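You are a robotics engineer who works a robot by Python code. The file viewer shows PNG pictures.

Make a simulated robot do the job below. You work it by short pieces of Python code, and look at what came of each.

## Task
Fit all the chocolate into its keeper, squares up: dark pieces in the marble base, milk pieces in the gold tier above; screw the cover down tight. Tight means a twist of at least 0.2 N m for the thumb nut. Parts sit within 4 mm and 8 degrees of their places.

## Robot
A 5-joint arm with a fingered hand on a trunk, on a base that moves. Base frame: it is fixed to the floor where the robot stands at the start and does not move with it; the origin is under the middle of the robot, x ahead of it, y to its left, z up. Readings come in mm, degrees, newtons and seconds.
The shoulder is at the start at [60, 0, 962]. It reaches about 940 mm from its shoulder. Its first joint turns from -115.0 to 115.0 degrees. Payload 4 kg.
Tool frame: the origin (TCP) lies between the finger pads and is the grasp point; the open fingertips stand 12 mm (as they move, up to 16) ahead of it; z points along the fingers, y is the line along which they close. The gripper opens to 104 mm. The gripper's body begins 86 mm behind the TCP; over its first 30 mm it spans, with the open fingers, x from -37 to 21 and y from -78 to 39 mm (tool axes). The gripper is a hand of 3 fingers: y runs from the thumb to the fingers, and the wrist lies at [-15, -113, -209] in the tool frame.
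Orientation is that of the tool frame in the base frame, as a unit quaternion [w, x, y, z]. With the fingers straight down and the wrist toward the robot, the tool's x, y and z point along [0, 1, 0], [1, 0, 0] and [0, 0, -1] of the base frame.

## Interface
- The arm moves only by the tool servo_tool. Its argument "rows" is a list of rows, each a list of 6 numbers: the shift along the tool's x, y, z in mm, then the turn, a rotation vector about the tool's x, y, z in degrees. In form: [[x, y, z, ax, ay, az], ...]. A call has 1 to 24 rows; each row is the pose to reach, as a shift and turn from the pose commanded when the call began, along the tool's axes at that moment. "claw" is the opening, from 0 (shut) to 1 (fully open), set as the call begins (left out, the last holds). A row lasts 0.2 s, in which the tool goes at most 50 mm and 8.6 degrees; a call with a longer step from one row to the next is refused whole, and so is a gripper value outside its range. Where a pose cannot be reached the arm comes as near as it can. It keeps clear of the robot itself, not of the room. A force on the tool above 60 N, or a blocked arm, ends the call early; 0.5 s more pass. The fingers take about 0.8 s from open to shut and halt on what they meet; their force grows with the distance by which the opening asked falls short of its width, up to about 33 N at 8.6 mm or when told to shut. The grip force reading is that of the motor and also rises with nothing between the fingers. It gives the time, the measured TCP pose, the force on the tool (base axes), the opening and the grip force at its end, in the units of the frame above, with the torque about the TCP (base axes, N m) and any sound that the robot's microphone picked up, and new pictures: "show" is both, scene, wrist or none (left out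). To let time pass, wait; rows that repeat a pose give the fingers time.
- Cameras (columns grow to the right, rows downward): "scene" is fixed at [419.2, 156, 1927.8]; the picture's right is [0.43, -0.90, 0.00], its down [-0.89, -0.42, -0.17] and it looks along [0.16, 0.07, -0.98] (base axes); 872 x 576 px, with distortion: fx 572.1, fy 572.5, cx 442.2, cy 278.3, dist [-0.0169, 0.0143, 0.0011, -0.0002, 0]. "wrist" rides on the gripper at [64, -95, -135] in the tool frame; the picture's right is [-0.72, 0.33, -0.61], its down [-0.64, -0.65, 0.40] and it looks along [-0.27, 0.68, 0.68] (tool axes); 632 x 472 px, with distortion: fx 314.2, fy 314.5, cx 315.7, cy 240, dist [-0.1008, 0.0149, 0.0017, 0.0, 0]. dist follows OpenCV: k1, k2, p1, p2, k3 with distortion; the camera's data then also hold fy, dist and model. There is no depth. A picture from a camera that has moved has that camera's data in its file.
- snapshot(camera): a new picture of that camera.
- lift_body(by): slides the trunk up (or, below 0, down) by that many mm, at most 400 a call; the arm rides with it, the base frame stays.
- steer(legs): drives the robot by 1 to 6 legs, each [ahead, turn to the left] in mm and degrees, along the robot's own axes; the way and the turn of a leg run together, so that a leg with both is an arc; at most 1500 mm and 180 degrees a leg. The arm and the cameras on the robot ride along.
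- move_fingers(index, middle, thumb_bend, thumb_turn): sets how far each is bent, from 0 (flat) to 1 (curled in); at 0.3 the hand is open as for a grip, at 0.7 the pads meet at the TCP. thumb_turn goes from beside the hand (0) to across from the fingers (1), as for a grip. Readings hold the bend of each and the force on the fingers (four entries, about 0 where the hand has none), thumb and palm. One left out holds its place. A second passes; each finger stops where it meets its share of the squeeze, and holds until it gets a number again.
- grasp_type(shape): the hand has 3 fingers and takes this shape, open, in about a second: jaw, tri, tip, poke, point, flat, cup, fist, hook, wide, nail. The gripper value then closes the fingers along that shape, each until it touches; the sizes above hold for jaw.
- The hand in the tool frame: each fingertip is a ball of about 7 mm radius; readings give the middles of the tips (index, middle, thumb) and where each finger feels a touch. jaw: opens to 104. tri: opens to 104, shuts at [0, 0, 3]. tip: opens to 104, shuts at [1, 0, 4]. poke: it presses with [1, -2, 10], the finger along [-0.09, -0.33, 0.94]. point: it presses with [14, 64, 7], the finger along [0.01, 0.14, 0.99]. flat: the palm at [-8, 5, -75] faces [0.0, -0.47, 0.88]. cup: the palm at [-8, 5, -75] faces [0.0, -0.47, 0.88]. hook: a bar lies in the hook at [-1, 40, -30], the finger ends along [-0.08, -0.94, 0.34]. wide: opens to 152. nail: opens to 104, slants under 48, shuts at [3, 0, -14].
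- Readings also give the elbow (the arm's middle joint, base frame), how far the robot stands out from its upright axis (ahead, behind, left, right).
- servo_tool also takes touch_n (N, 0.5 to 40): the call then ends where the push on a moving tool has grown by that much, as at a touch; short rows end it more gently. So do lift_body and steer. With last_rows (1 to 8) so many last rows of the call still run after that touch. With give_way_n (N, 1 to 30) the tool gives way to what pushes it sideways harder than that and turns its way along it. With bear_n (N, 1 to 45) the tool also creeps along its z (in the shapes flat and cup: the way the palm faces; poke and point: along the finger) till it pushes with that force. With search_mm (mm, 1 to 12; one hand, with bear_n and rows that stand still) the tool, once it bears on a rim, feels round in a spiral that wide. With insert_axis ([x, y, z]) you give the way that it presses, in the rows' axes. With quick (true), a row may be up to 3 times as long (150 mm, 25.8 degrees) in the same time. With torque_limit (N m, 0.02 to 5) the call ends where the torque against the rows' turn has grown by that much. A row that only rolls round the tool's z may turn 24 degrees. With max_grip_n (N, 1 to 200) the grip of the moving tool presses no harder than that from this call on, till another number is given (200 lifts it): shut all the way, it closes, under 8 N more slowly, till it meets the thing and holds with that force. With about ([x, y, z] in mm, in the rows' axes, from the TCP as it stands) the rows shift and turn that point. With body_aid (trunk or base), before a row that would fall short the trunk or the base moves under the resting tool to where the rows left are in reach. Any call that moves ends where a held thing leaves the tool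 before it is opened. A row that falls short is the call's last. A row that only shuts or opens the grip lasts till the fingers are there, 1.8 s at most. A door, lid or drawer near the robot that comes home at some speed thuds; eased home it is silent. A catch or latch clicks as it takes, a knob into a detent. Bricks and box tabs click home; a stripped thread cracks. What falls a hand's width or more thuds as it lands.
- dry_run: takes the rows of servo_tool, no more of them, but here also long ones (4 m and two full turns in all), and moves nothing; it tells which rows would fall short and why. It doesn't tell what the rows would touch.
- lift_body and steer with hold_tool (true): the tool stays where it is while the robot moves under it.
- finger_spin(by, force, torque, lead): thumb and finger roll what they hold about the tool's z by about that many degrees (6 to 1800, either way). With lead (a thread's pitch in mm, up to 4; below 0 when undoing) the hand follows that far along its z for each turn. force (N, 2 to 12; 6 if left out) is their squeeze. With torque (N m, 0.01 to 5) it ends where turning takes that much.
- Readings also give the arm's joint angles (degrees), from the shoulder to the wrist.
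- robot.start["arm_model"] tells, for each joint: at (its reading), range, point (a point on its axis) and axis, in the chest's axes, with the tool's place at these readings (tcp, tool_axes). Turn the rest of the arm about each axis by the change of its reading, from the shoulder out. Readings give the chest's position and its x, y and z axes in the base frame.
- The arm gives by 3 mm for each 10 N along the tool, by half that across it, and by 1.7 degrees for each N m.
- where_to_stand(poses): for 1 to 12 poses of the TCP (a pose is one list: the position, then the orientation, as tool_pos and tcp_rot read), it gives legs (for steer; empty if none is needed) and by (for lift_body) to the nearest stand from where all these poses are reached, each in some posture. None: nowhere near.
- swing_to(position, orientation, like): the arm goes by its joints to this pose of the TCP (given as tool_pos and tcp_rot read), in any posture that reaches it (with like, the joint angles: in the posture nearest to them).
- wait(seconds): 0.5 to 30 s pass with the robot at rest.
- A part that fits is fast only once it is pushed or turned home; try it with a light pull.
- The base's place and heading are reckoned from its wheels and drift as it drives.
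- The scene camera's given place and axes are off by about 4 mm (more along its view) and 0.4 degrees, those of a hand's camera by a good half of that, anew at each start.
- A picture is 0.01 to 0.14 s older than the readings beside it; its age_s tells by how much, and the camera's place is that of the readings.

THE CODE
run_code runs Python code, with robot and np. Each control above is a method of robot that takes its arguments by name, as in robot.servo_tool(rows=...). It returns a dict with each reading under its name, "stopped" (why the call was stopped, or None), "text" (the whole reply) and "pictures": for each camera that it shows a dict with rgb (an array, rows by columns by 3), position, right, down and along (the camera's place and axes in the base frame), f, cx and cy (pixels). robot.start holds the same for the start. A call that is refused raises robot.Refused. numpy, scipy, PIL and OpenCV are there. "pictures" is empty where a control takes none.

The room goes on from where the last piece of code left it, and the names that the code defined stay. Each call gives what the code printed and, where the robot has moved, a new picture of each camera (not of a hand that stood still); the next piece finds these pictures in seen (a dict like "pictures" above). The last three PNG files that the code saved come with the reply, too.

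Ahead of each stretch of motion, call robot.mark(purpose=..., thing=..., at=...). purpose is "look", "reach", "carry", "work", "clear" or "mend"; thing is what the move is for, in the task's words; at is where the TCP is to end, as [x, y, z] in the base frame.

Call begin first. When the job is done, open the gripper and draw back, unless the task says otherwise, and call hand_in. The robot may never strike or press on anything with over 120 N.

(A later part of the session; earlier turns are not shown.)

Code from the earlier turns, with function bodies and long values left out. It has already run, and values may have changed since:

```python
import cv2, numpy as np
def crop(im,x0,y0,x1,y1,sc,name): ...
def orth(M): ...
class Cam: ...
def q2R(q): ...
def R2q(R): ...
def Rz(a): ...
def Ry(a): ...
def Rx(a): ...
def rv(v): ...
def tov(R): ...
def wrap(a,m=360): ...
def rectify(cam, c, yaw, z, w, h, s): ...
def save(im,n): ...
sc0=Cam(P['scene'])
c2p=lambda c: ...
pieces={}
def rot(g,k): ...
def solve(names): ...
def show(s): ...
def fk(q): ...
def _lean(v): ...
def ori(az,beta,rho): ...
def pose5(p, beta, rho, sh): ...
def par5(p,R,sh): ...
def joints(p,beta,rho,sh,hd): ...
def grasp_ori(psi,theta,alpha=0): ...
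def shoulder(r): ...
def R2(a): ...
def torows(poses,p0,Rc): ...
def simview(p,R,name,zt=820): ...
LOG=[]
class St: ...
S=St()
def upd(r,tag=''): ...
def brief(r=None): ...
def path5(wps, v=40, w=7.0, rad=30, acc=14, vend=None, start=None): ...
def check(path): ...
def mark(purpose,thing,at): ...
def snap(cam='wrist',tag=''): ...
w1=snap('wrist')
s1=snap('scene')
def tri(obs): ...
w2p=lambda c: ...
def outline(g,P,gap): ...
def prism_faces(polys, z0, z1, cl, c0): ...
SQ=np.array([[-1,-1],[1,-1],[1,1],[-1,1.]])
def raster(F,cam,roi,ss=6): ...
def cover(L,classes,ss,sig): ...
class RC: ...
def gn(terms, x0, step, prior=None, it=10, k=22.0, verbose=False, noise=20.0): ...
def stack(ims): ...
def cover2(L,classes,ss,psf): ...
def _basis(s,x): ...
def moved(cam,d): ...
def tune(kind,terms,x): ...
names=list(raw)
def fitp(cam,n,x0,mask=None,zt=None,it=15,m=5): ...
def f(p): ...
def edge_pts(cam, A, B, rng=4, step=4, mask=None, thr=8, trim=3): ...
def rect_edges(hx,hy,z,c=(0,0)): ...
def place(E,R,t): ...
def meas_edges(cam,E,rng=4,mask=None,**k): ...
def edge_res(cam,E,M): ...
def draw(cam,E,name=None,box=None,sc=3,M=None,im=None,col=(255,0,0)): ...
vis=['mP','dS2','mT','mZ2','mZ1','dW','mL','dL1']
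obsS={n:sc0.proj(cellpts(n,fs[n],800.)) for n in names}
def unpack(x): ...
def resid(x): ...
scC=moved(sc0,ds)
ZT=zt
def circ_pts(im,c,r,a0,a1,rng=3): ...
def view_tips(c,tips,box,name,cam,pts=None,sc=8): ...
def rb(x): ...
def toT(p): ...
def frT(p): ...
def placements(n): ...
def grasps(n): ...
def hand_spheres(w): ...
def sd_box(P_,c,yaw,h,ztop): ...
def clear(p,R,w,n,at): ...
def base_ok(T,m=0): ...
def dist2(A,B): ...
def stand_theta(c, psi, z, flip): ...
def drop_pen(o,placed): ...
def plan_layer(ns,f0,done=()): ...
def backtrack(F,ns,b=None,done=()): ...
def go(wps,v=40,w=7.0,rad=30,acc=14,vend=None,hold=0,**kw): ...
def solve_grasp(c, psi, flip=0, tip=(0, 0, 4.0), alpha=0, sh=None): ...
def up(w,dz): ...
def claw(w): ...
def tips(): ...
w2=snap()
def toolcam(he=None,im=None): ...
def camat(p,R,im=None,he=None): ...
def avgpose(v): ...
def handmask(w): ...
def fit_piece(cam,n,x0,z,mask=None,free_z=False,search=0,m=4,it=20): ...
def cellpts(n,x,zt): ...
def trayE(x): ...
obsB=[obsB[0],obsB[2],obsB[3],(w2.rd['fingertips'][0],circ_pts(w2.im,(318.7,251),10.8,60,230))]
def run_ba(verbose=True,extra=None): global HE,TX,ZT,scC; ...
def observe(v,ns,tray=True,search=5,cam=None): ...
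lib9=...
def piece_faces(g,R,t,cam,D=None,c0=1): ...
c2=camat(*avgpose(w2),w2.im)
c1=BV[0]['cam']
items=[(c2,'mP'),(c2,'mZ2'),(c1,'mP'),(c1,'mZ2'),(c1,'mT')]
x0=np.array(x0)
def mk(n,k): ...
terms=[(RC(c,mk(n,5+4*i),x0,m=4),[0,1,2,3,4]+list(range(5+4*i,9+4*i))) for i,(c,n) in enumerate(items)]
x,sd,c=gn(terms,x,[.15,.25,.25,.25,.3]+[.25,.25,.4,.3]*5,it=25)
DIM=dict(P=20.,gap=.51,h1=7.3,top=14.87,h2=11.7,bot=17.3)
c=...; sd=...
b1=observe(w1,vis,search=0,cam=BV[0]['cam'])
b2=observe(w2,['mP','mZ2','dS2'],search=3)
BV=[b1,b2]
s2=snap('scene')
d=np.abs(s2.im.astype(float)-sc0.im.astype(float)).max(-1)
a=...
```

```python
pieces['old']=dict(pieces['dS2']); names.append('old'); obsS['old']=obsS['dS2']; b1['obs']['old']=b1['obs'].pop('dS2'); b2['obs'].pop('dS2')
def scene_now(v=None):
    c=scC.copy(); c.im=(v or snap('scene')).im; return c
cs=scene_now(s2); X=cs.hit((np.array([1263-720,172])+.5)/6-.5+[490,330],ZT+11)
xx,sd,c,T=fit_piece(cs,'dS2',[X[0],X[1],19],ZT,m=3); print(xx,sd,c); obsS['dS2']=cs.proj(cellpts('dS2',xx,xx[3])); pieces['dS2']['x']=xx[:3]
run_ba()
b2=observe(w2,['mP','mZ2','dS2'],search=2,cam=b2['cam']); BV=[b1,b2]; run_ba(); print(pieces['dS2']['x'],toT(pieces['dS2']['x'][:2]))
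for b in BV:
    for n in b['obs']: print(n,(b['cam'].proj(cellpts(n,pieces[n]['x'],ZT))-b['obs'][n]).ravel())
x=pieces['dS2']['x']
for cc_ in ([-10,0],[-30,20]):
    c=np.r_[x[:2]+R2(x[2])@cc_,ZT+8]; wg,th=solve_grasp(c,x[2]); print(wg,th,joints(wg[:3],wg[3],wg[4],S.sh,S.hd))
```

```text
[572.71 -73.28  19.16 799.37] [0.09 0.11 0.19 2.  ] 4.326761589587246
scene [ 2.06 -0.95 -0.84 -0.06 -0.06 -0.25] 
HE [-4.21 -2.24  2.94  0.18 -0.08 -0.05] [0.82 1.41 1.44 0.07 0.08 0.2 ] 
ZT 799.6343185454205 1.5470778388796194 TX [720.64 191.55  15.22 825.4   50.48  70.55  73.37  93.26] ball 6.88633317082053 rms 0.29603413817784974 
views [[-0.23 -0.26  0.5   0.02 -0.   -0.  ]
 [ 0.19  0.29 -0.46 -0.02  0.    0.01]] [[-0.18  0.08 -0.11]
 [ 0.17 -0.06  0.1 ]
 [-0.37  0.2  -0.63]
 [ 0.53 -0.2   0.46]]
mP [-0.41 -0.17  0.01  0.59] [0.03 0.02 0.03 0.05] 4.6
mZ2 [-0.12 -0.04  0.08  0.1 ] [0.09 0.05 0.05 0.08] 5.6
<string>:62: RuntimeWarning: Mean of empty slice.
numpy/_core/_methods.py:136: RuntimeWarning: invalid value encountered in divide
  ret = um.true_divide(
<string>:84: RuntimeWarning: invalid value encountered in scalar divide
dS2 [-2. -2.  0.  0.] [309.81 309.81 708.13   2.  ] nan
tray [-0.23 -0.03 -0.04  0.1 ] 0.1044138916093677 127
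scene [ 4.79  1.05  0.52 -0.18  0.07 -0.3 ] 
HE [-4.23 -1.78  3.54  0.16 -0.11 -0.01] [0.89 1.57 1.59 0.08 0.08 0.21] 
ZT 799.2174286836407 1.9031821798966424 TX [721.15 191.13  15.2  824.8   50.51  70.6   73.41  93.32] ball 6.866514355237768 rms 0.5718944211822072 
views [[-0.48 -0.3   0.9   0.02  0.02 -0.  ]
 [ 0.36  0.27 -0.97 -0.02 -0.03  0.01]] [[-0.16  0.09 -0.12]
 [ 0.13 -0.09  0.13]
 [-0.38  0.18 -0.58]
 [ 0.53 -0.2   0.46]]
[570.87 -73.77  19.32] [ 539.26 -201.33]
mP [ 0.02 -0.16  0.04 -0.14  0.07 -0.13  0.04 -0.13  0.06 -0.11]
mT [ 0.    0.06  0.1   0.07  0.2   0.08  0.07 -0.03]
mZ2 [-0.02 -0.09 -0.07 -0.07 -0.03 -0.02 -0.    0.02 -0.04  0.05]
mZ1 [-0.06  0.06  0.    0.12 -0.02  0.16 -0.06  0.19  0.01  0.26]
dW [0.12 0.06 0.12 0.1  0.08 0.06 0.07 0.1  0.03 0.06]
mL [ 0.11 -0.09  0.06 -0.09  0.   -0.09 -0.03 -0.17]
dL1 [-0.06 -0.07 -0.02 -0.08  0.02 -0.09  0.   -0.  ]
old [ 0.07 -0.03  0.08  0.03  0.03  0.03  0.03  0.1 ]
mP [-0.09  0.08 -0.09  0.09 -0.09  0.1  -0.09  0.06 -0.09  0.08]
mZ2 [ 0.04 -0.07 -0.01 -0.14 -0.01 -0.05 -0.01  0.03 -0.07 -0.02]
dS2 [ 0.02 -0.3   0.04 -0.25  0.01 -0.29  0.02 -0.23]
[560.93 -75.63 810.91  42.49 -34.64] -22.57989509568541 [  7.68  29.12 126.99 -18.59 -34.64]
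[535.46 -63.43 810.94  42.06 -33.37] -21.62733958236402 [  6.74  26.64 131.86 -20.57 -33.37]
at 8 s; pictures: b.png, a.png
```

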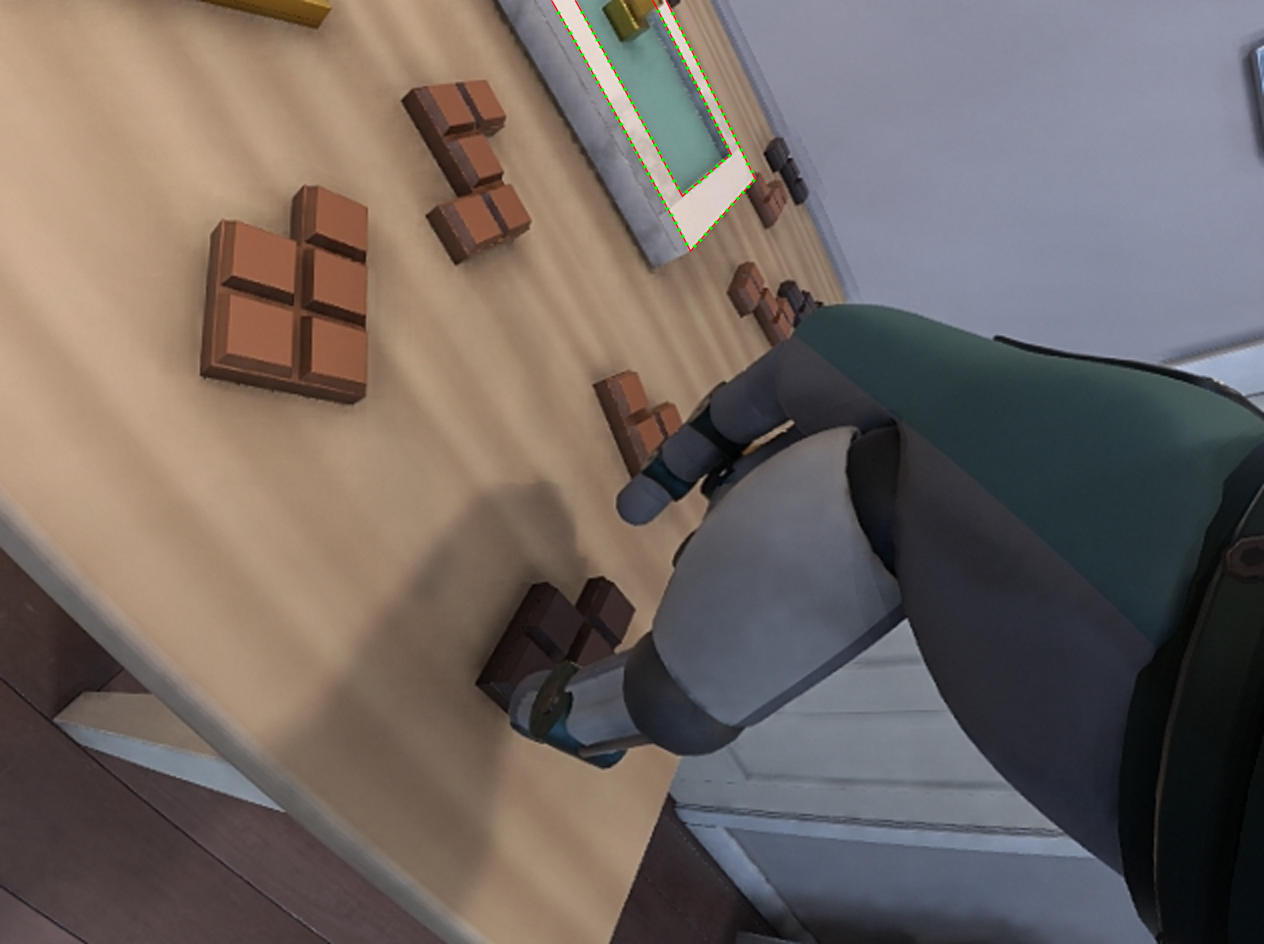

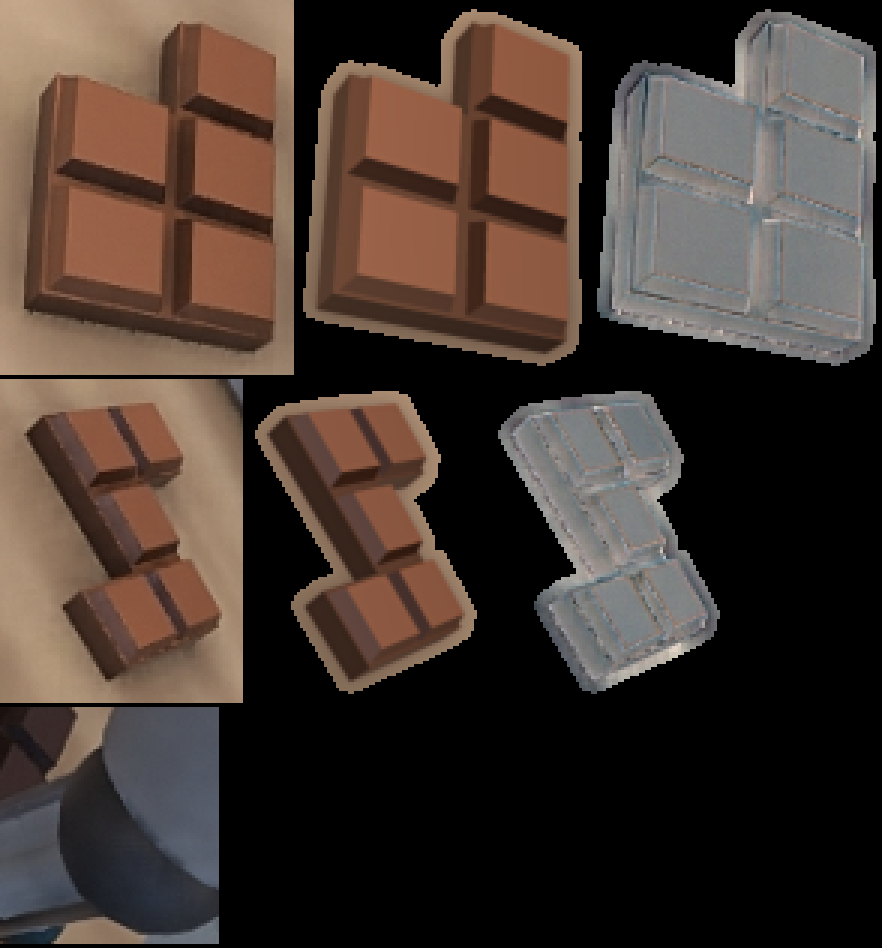

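```python
b2['obs'].pop('dS2'); 
r=robot.snapshot(camera='scene'); print({k:r[k] for k in r if k not in('pictures','text')})
s3=snap('scene'); w3=snap('wrist')
cs=scene_now(s3); xx,sd,c,T=fit_piece(cs,'dS2',pieces['dS2']['x'],ZT,m=3,search=4); print(xx,sd,c); obsS['dS2']=cs.proj(cellpts('dS2',xx,xx[3]))
b3=observe(w3,['mP','mZ2'],search=0,cam=(lambda c:(setattr(c,'im',w3.im),c)[1])(b2['cam'].copy()))
print([np.abs(b3['obs'][n]-b2['obs'][n]).max() for n in b3['obs']])
BV=[b1,b3]; run_ba(); print(pieces['dS2']['x'])
save(w3.im,'a.png'); crop(s3.im,490,330,610,440,6,'b.png')
```

```text
{'stopped': None, 'taken': ''}
[572.68 -72.89  19.24 799.22] [0.09 0.11 0.2  2.  ] 4.319624817470686
mP [ 0.04 -0.11 -0.06 -0.  ] [0.04 0.02 0.03 0.05] 4.4
mZ2 [ 0.36  0.08  0.14 -0.47] [0.09 0.05 0.05 0.08] 5.5
tray [-0.7  -0.05 -0.03  0.14] 0.11081177421198517 127
[np.float64(0.26892887971132495), np.float64(0.25276905459935506)]
scene [ 1.9  -0.87 -1.09 -0.07 -0.07 -0.26] 
HE [-4.2  -2.2   2.99  0.18 -0.08 -0.04] [0.82 1.41 1.44 0.07 0.08 0.2 ] 
ZT 799.5762502502151 1.5292303316836295 TX [720.66 191.46  15.22 825.36  50.48  70.54  73.36  93.25] ball 6.884068526994825 rms 0.29835947560192283 
views [[-0.22 -0.28  0.47  0.02 -0.   -0.  ]
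 [ 0.18  0.31 -0.42 -0.03 -0.    0.  ]] [[-0.17  0.08 -0.11]
 [ 0.16 -0.06  0.1 ]
 [-0.37  0.2  -0.63]
 [ 0.53 -0.2   0.46]]
[572.55 -72.17  19.26]
at 8 s; pictures: a.png, b.png
```

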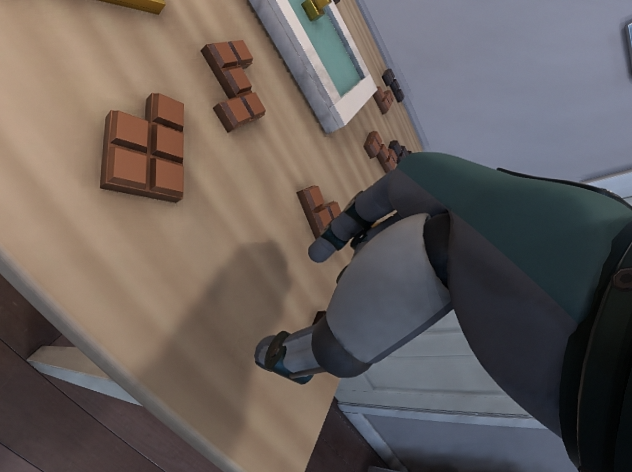

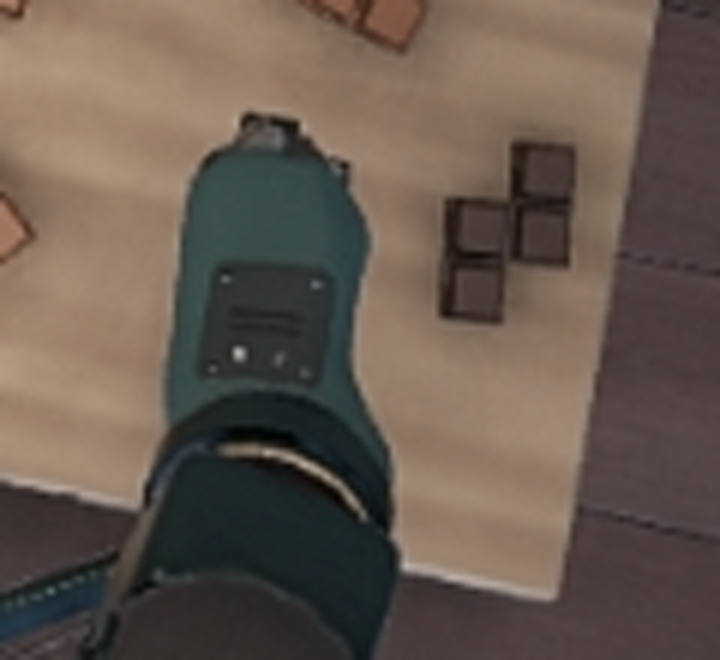

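```python
def pose_now():
    # corrected reading offset from the last adjusted view
    return BV[-1]['p']-S.p
x=pieces['dS2']['x']; c=np.r_[x[:2]+R2(x[2])@[-10,0],ZT+8]-pose_now(); print(pose_now())
wg,th=solve_grasp(c,x[2],tip=(0,0,3.5))
mark('reach','dark chocolate S piece',wg)
go([up(wg,30),up(wg,7)],v=30,rad=20,claw=claw(54)); print(S.r['fingertips'])
w4=snap(); crop(w4.im,220,200,400,400,6,'a.png')
```

```text
[ 0.37 -0.19 -1.32]
t 9.6 p [564.2, -73.8, 817.8] az -7.4 b 42.4 rho -34.3 oop -0.04 F [-0.7, -0.3, -0.1] w 55.3 ff 0.1 stop None base [1.9, -1.3, 0.1] ch [-0.2, -0.4, 1040.7]
[[-0.3, 34.0, 3.6], [-8.9, -3.8, -47.5], [0.4, -35.0, 2.5]]
at 10 s; pictures: scene, wrist, a.png
```

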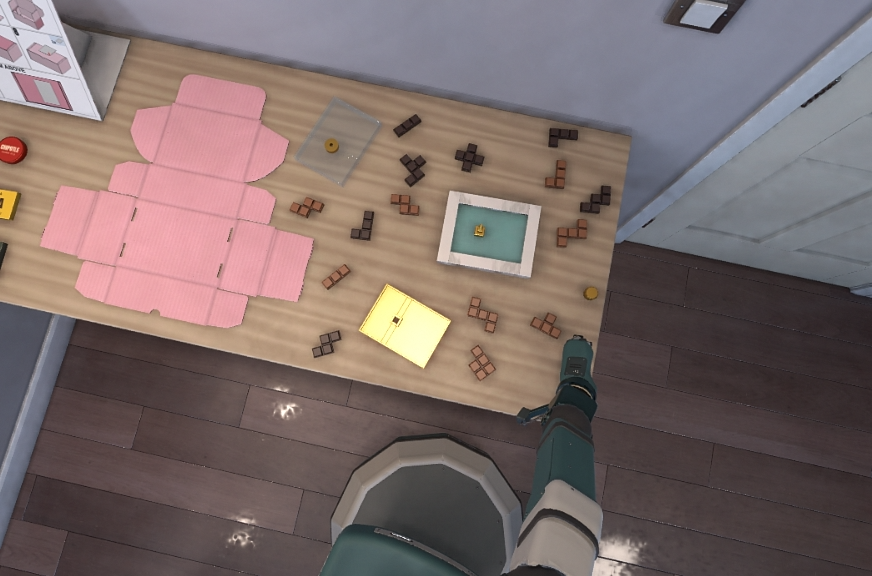

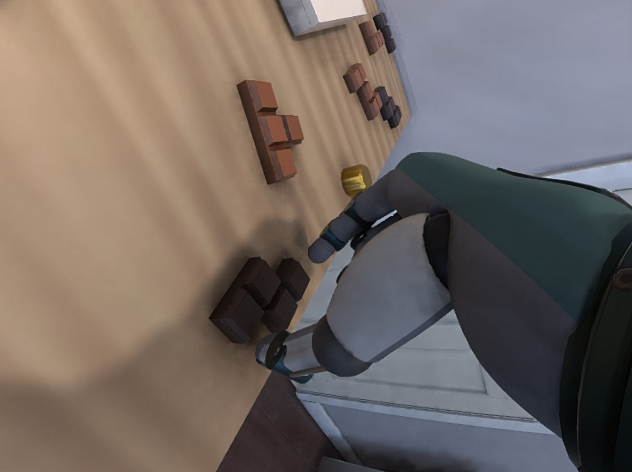

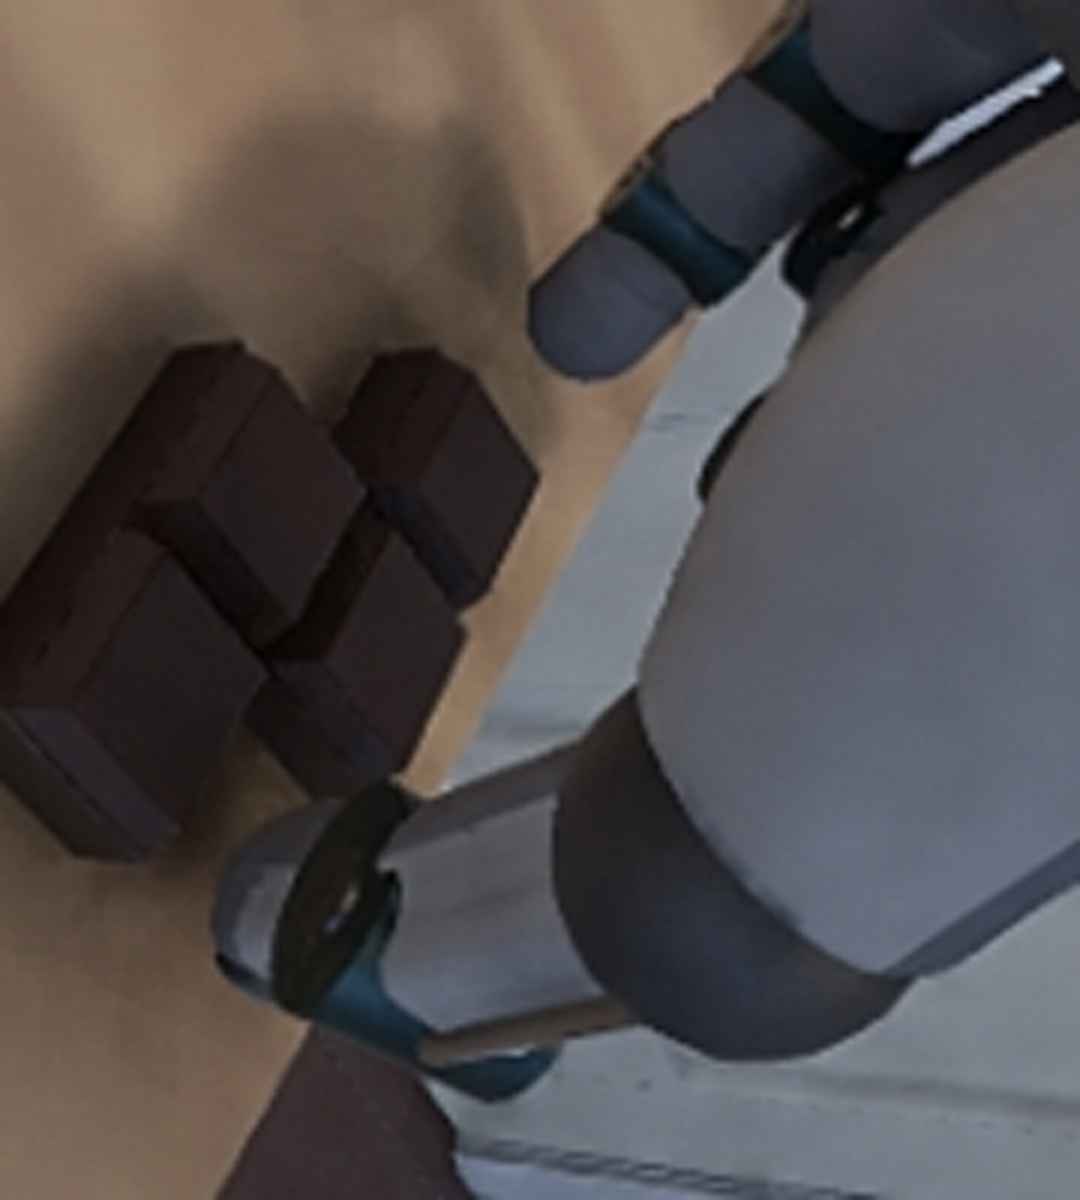

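```python
b4=observe(w4,['dS2','mT','mZ1'],tray=False,search=2); BV.append(b4)
obsB.append((w4.rd['fingertips'][0],circ_pts(w4.im,(318.5,252),10.8,60,230)))
run_ba(); print(pieces['dS2']['x'],pose_now())
def tips_in(x,p,R,z): 
    W=tips()@R.T+p; return np.c_[(W[:,:2]-x[:2])@R2(x[2]),W[:,2]-z]
print(tips_in(pieces['dS2']['x'],b4['p'],b4['R'],ZT))
for n in b4['obs']: print(n,(b4['cam'].proj(cellpts(n,pieces[n]['x'],ZT))-b4['obs'][n]).ravel())
```

```text
dS2 [ 1.37 -0.03  1.59 -0.53] [0.14 0.07 0.08 0.13] 5.3
mT [-0.87 -0.06  0.12  1.12] [0.06 0.02 0.05 0.04] 5.1
mZ1 [ 0.71  0.51 -0.02  0.62] [0.31 0.12 0.17 0.12] 6.3
scene [ 1.94 -0.64 -0.5  -0.09 -0.06 -0.18] 
HE [-4.26 -2.32  2.69  0.2  -0.1  -0.09] [0.74 1.29 1.35 0.07 0.08 0.17] 
ZT 800.0564311036641 1.231341782281545 TX [720.32 191.76  15.3  825.81  50.47  70.55  73.35  93.26] ball 6.869425603498165 rms 0.32006140446294623 
views [[-0.23 -0.38  0.67  0.02 -0.02  0.02]
 [ 0.22  0.31 -0.2  -0.01 -0.02  0.03]
 [-0.03  0.06 -0.27 -0.01  0.03 -0.07]] [[-0.23  0.11 -0.17]
 [ 0.14 -0.01  0.04]
 [-0.4   0.21 -0.75]
 [ 0.48 -0.18  0.38]
 [ 0.1  -0.1   0.15]]
[572.7  -71.67  20.51] [-0.2  -1.07 -0.3 ]
[[ 24.67  -2.41  14.22]
 [-12.83  10.02  64.75]
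 [-44.28   0.3   14.99]]
dS2 [ 0.28  0.07  0.05  0.19 -0.03 -0.19 -0.38 -0.03]
mT [ 0.11  0.16  0.05 -0.01 -0.01 -0.17 -0.02 -0.03]
mZ1 [ 0.   -0.01 -0.01  0.04 -0.03  0.02 -0.04 -0.01 -0.06  0.04]
at 10 s; pictures: a.png
```

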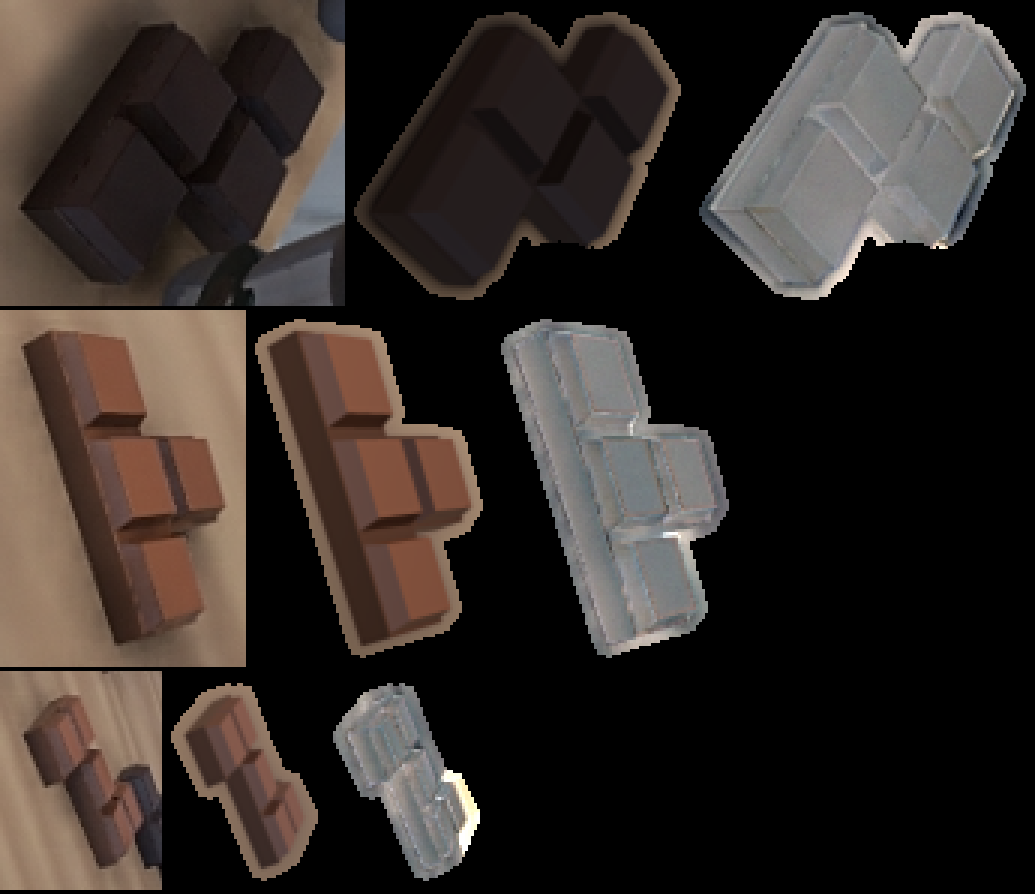

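```python
def rows_to(ws):
    Rp=pose5(S.p,S.beta,S.rho,S.sh)[0]
    return [[float(x) for x in list(S.R.T@(np.array(w[:3])-S.p))+list(tov(Rp.T@pose5(w[:3],w[3],w[4],S.sh)[0]))] for w in ws]
def run(ws,**kw):
    r=robot.servo_tool(rows=rows_to(ws),**kw); upd(r,'run'); brief()
    if r['stopped'] or 'short' in r['text'] or 'sound' in r['text']: print(r['text'])
    return r
def cur(): return np.r_[S.p,S.beta,S.rho]
x=pieces['dS2']['x']; c=np.r_[x[:2]+R2(x[2])@[-10,0],ZT+7]-pose_now()
wg,th=solve_grasp(c,x[2]-.3,tip=(0,-.5,3.3)); print(wg,cur())
w0=cur(); run([w0+(up(wg,2.5)-w0)*.5,up(wg,2.5)]+[up(wg,d) for d in np.arange(1.7,-3,-.8)],touch_n=2.0)
w5=snap(); crop(w5.im,200,200,380,400,6,'a.png')
```

```text
[563.56 -72.71 810.39  42.71 -35.29] [564.2  -73.8  817.8   42.39 -34.26]
t 11.1 p [562.7, -72.6, 812.2] az -7.2 b 42.8 rho -35.4 oop -0.06 F [-0.3, 0.7, 0.9] w 55.2 ff 0.1 stop stopped in row 5: the force on the tool changed by as much as was asked; the commanded pose now lies on the row's line, as far along as the tool got base [1.9, -1.3, 0.1] ch [-0.3, -0.4, 1040.7]
time_s: 11.1
tool_pos: [562.7, -72.6, 812.2]
tcp_rot: [0.165, 0.56, 0.804, -0.115]
force: [-0.3, 0.7, 0.9]
torque: [-0.04, -0.01, -0.02]
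width: 55.2
finger_force: 0.1
shape: tip
bend: [0.48, 0.93, 0.49, 1.0]
finger forces: [0.3, 0.1, 0.0, 0.1, 0.1, 0.0]
fingertips: [[-0.3, 34.0, 3.6], [-8.9, -3.8, -47.5], [0.4, -35.0, 2.5]]
touch: [[3.2, 37.4, 12.6], -, -]
joint angles: [7.3, 29.2, 0.0, 127.0, 0.0, -19.0, -35.4]
elbow: [255.4, -23.5, 1321.4]
joints allow a turn about the tool's z of: [0.0, 0.0]
trunk travel left (down, up): [-555.0, 435.0]
robot x, y, heading: [1.9, -1.3, 0.1]
stands out: [610.0, 286.0, 326.0, 326.0]
chest position: [-0.3, -0.4, 1040.7]
chest axes: [[1.0, 0.0, 0.0], [0.0, 1.0, -0.0001], [0.0, 0.0001, 1.0]]
stopped in row 5: the force on the tool changed by as much as was asked; the commanded pose now lies on the row's line, as far along as the tool got
at 11 s; pictures: scene, wrist, a.png
```

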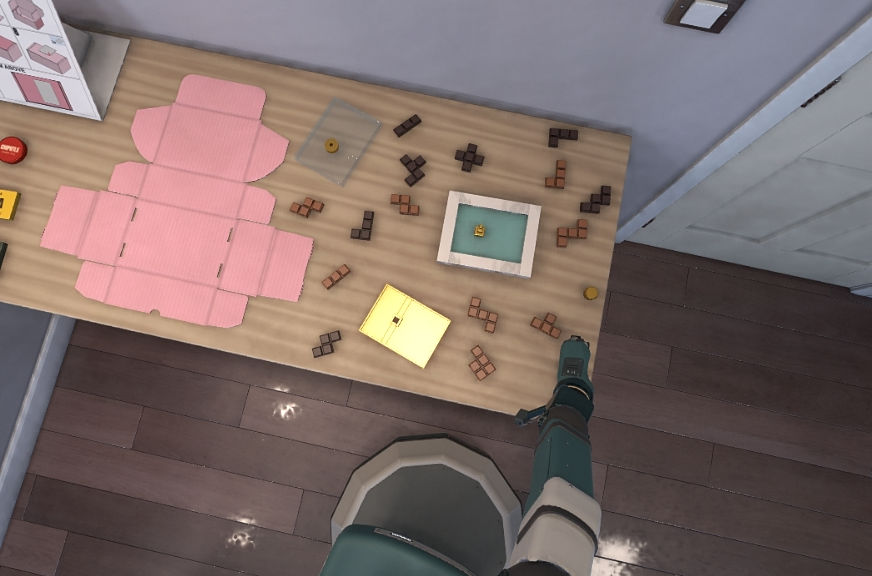

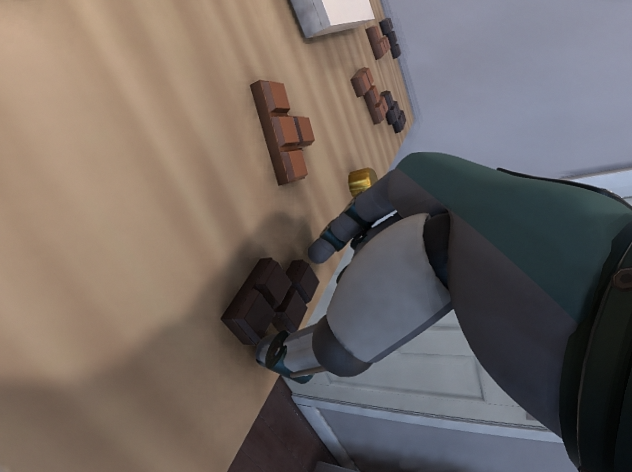

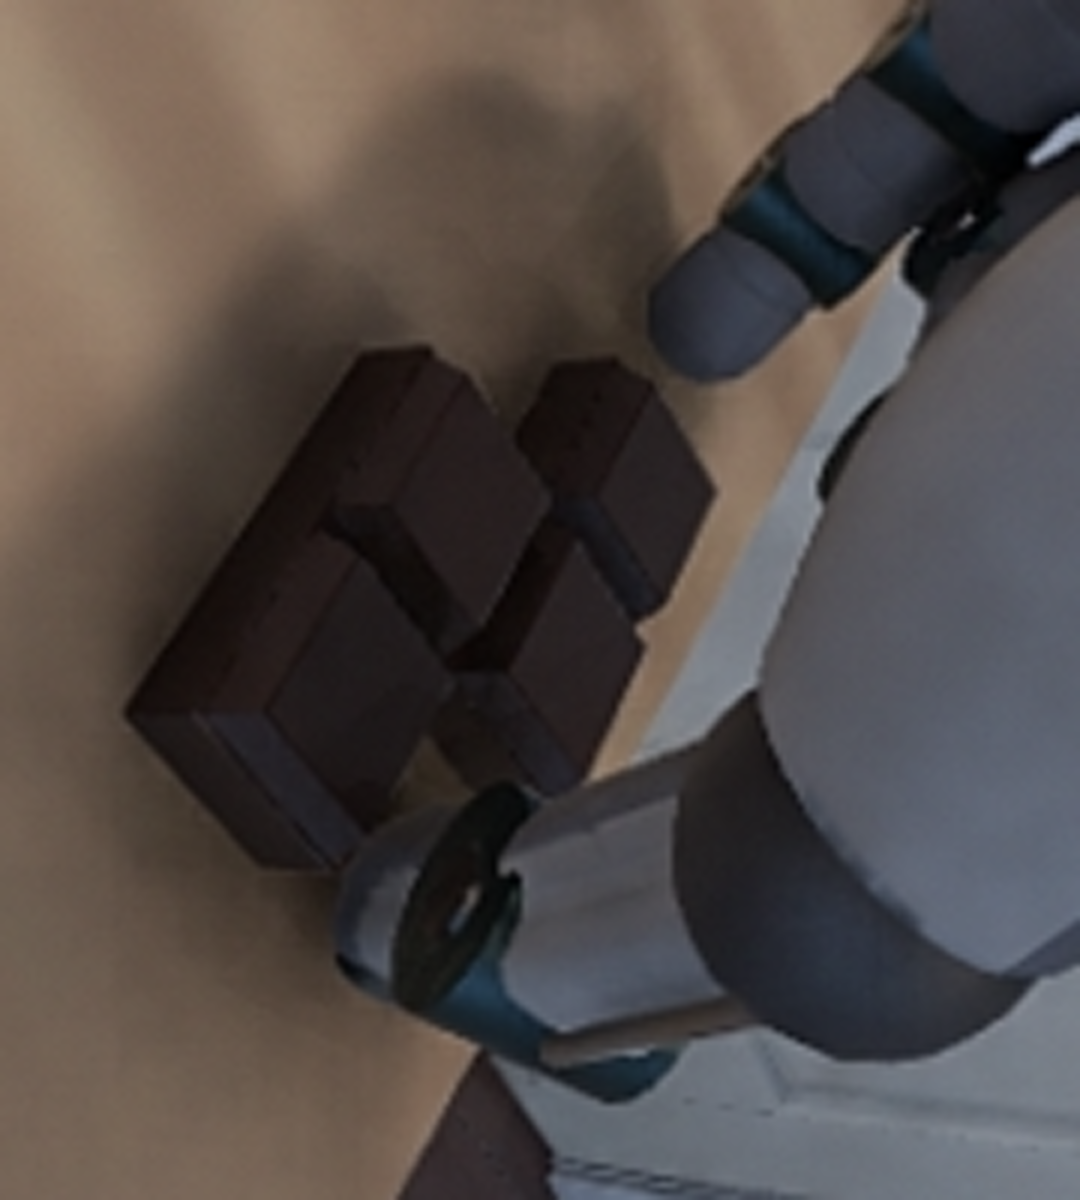

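```python
b5=observe(w5,['dS2','mT','mZ1'],tray=False,search=0); BV.append(b5); run_ba()
print(tips_in(pieces['dS2']['x'],b5['p'],b5['R'],ZT))
print('touch z',(b5['p']+b5['R']@[3.2,37.4,12.6])[2]-ZT)
mark('reach','dark chocolate S piece',up(cur(),.7))
run([up(cur(),.7)]*3,claw=0,max_grip_n=8); print(S.r['text'])
w6=snap(); crop(w6.im,200,200,380,400,6,'a.png')
```

```text
dS2 [-0.89 -0.32 -0.53  0.02] [0.12 0.08 0.07 0.11] 4.9
mT [-1.73 -0.57  0.19  0.24] [0.06 0.02 0.05 0.04] 5.1
mZ1 [ 0.54  0.07  0.19 -1.12] [0.24 0.11 0.18 0.09] 6.3
scene [ 1.96 -1.07 -1.3  -0.07 -0.07 -0.25] 
HE [-4.17 -2.02  2.92  0.2  -0.09 -0.  ] [0.72 1.24 1.31 0.07 0.07 0.16] 
ZT 799.8475755274845 1.163308066224793 TX [720.54 191.28  15.22 825.61  50.45  70.51  73.33  93.21] ball 6.859053298149808 rms 0.329645773764856 
views [[-0.28 -0.34  0.58  0.02 -0.02  0.04]
 [ 0.11  0.2  -0.3  -0.02 -0.01  0.04]
 [-0.11 -0.09 -0.49 -0.02  0.04 -0.05]
 [ 0.22  0.23  0.29  0.02 -0.05 -0.03]] [[-0.21  0.12 -0.17]
 [ 0.1  -0.02  0.04]
 [-0.42  0.2  -0.71]
 [ 0.49 -0.18  0.38]
 [ 0.11 -0.09  0.15]]
[[ 24.12   0.81   9.2 ]
 [-13.74  13.02  59.51]
 [-44.88   1.77   9.88]]
touch z -0.4480431893121022
t 12.2 p [563.3, -71.7, 812.6] az -7.1 b 42.8 rho -35.3 oop -0.16 F [0.3, -0.5, 0.4] w 33.0 ff 6.9 stop None base [1.9, -1.3, 0.1] ch [-0.3, -0.4, 1040.7]
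time_s: 12.2
tool_pos: [563.3, -71.7, 812.6]
tcp_rot: [0.165, 0.56, 0.804, -0.115]
force: [0.3, -0.5, 0.4]
mean force: [-0.09, 0.11, 0.14]
torque: [0.01, 0.0, 0.04]
width: 33.0
finger_force: 6.9
shape: tip
bend: [0.57, 0.93, 0.56, 1.0]
finger forces: [1.7, 0.0, 0.0, 0.0, 1.9, 0.0]
fingertips: [[0.2, 23.5, 5.1], [-8.9, -3.8, -47.5], [0.0, -27.1, 2.9]]
touch: [[1.7, 16.7, 6.1], -, [1.5, -20.7, 6.0]]
joint angles: [7.2, 29.1, 0.0, 126.8, 0.0, -18.8, -35.3]
elbow: [256.2, -22.0, 1319.7]
joints allow a turn about the tool's z of: [0.0, 0.0]
trunk travel left (down, up): [-555.0, 435.0]
robot x, y, heading: [1.9, -1.3, 0.1]
stands out: [606.0, 286.0, 326.0, 326.0]
chest position: [-0.3, -0.4, 1040.7]
chest axes: [[1.0, 0.0, 0.0], [0.0, 1.0, -0.0001], [0.0, 0.0001, 1.0]]
at 12 s; pictures: scene, wrist, a.png
```

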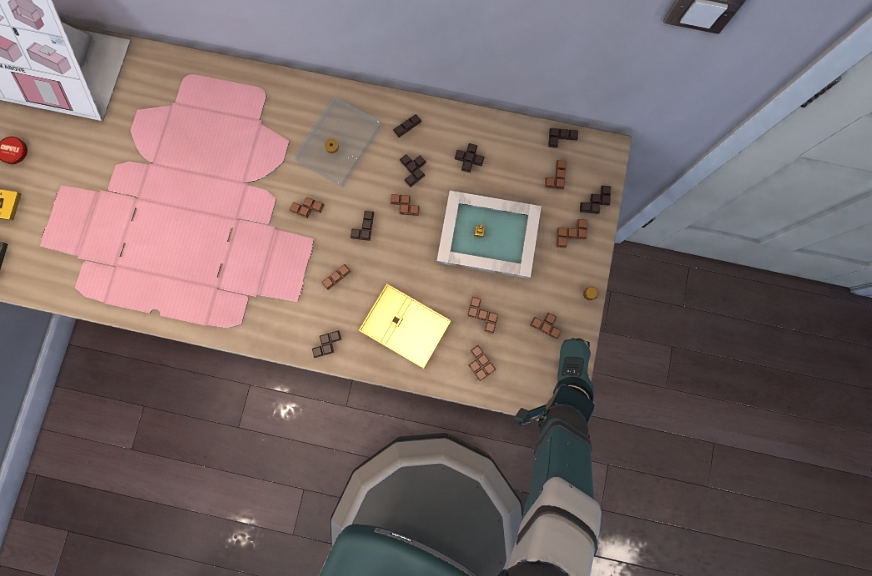

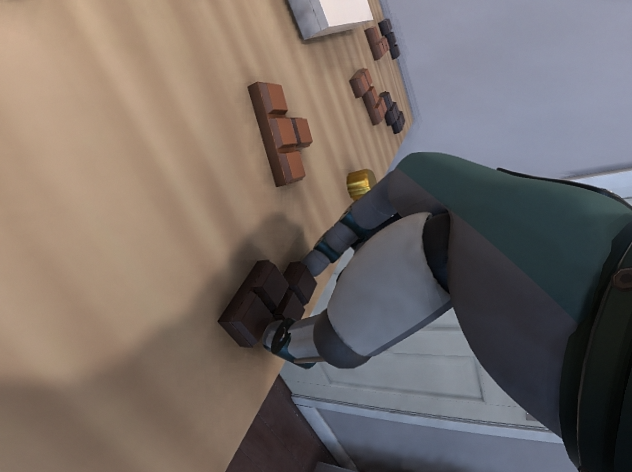

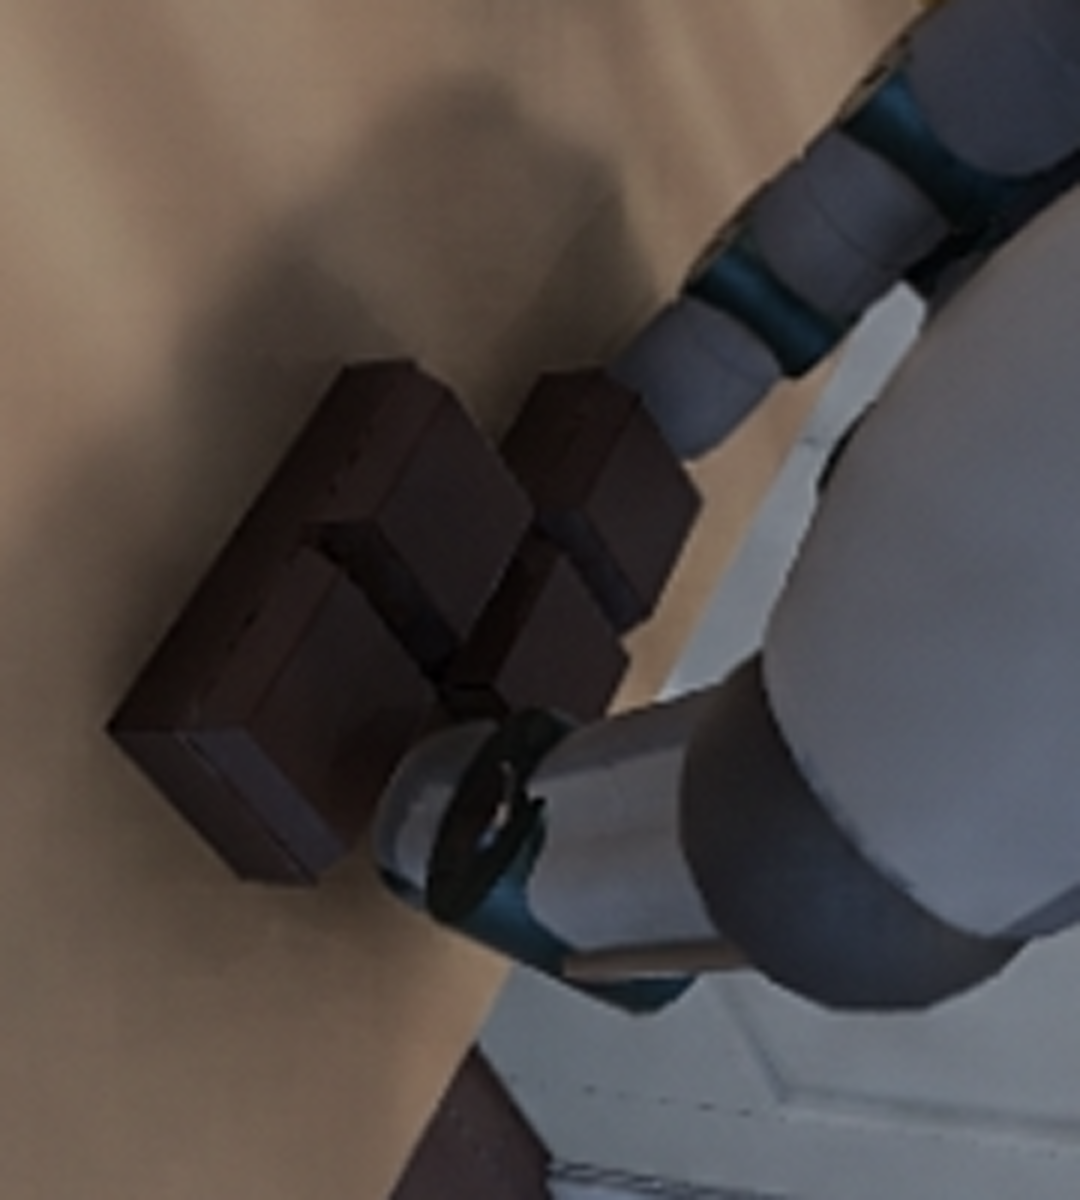

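```python
mark('carry','dark chocolate S piece',up(cur(),12))
w0=cur(); run([w0,up(w0,1.5),up(w0,6),up(w0,12)],claw=0,max_grip_n=12); print(S.r['text'])
w7=snap(); crop(w7.im,200,200,380,400,6,'a.png')
```

```text
t 13.9 p [564.9, -71.6, 825.4] az -7.0 b 42.8 rho -35.3 oop -0.19 F [0.5, 0.2, -0.2] w 4.9 ff 0.1 stop stopped in row 4: the held thing left the tool; the commanded pose is now the measured one base [1.9, -1.3, 0.1] ch [-0.2, -0.4, 1040.7]
time_s: 13.9
tool_pos: [564.9, -71.6, 825.4]
tcp_rot: [0.165, 0.56, 0.804, -0.115]
force: [0.5, 0.2, -0.2]
torque: [0.02, -0.01, 0.0]
width: 4.9
finger_force: 0.1
shape: tip
bend: [0.66, 0.93, 0.67, 1.0]
finger forces: [0.1, 0.0, 0.0, 0.0, 0.1, 0.1]
fingertips: [[0.7, 9.8, 4.1], [-8.9, -3.8, -47.5], [0.3, -11.1, 2.7]]
joint angles: [7.2, 27.2, 0.0, 127.0, 0.0, -17.0, -35.3]
elbow: [247.3, -25.3, 1323.8]
joints allow a turn about the tool's z of: [0.0, 0.0]
trunk travel left (down, up): [-555.0, 435.0]
robot x, y, heading: [1.9, -1.3, 0.1]
stands out: [605.0, 286.0, 326.0, 326.0]
chest position: [-0.2, -0.4, 1040.7]
chest axes: [[1.0, 0.0, -0.0001], [0.0, 1.0, -0.0001], [0.0001, 0.0001, 1.0]]
stopped in row 4: the held thing left the tool; the commanded pose is now the measured one
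time_s: 13.9
tool_pos: [564.9, -71.6, 825.4]
tcp_rot: [0.165, 0.56, 0.804, -0.115]
force: [0.5, 0.2, -0.2]
torque: [0.02, -0.01, 0.0]
width: 4.9
finger_force: 0.1
shape: tip
bend: [0.66, 0.93, 0.67, 1.0]
finger forces: [0.1, 0.0, 0.0, 0.0, 0.1, 0.1]
fingertips: [[0.7, 9.8, 4.1], [-8.9, -3.8, -47.5], [0.3, -11.1, 2.7]]
joint angles: [7.2, 27.2, 0.0, 127.0, 0.0, -17.0, -35.3]
elbow: [247.3, -25.3, 1323.8]
joints allow a turn about the tool's z of: [0.0, 0.0]
trunk travel left (down, up): [-555.0, 435.0]
robot x, y, heading: [1.9, -1.3, 0.1]
stands out: [605.0, 286.0, 326.0, 326.0]
chest position: [-0.2, -0.4, 1040.7]
chest axes: [[1.0, 0.0, -0.0001], [0.0, 1.0, -0.0001], [0.0001, 0.0001, 1.0]]
stopped in row 4: the held thing left the tool; the commanded pose is now the measured one
at 14 s; pictures: scene, wrist, a.png
```

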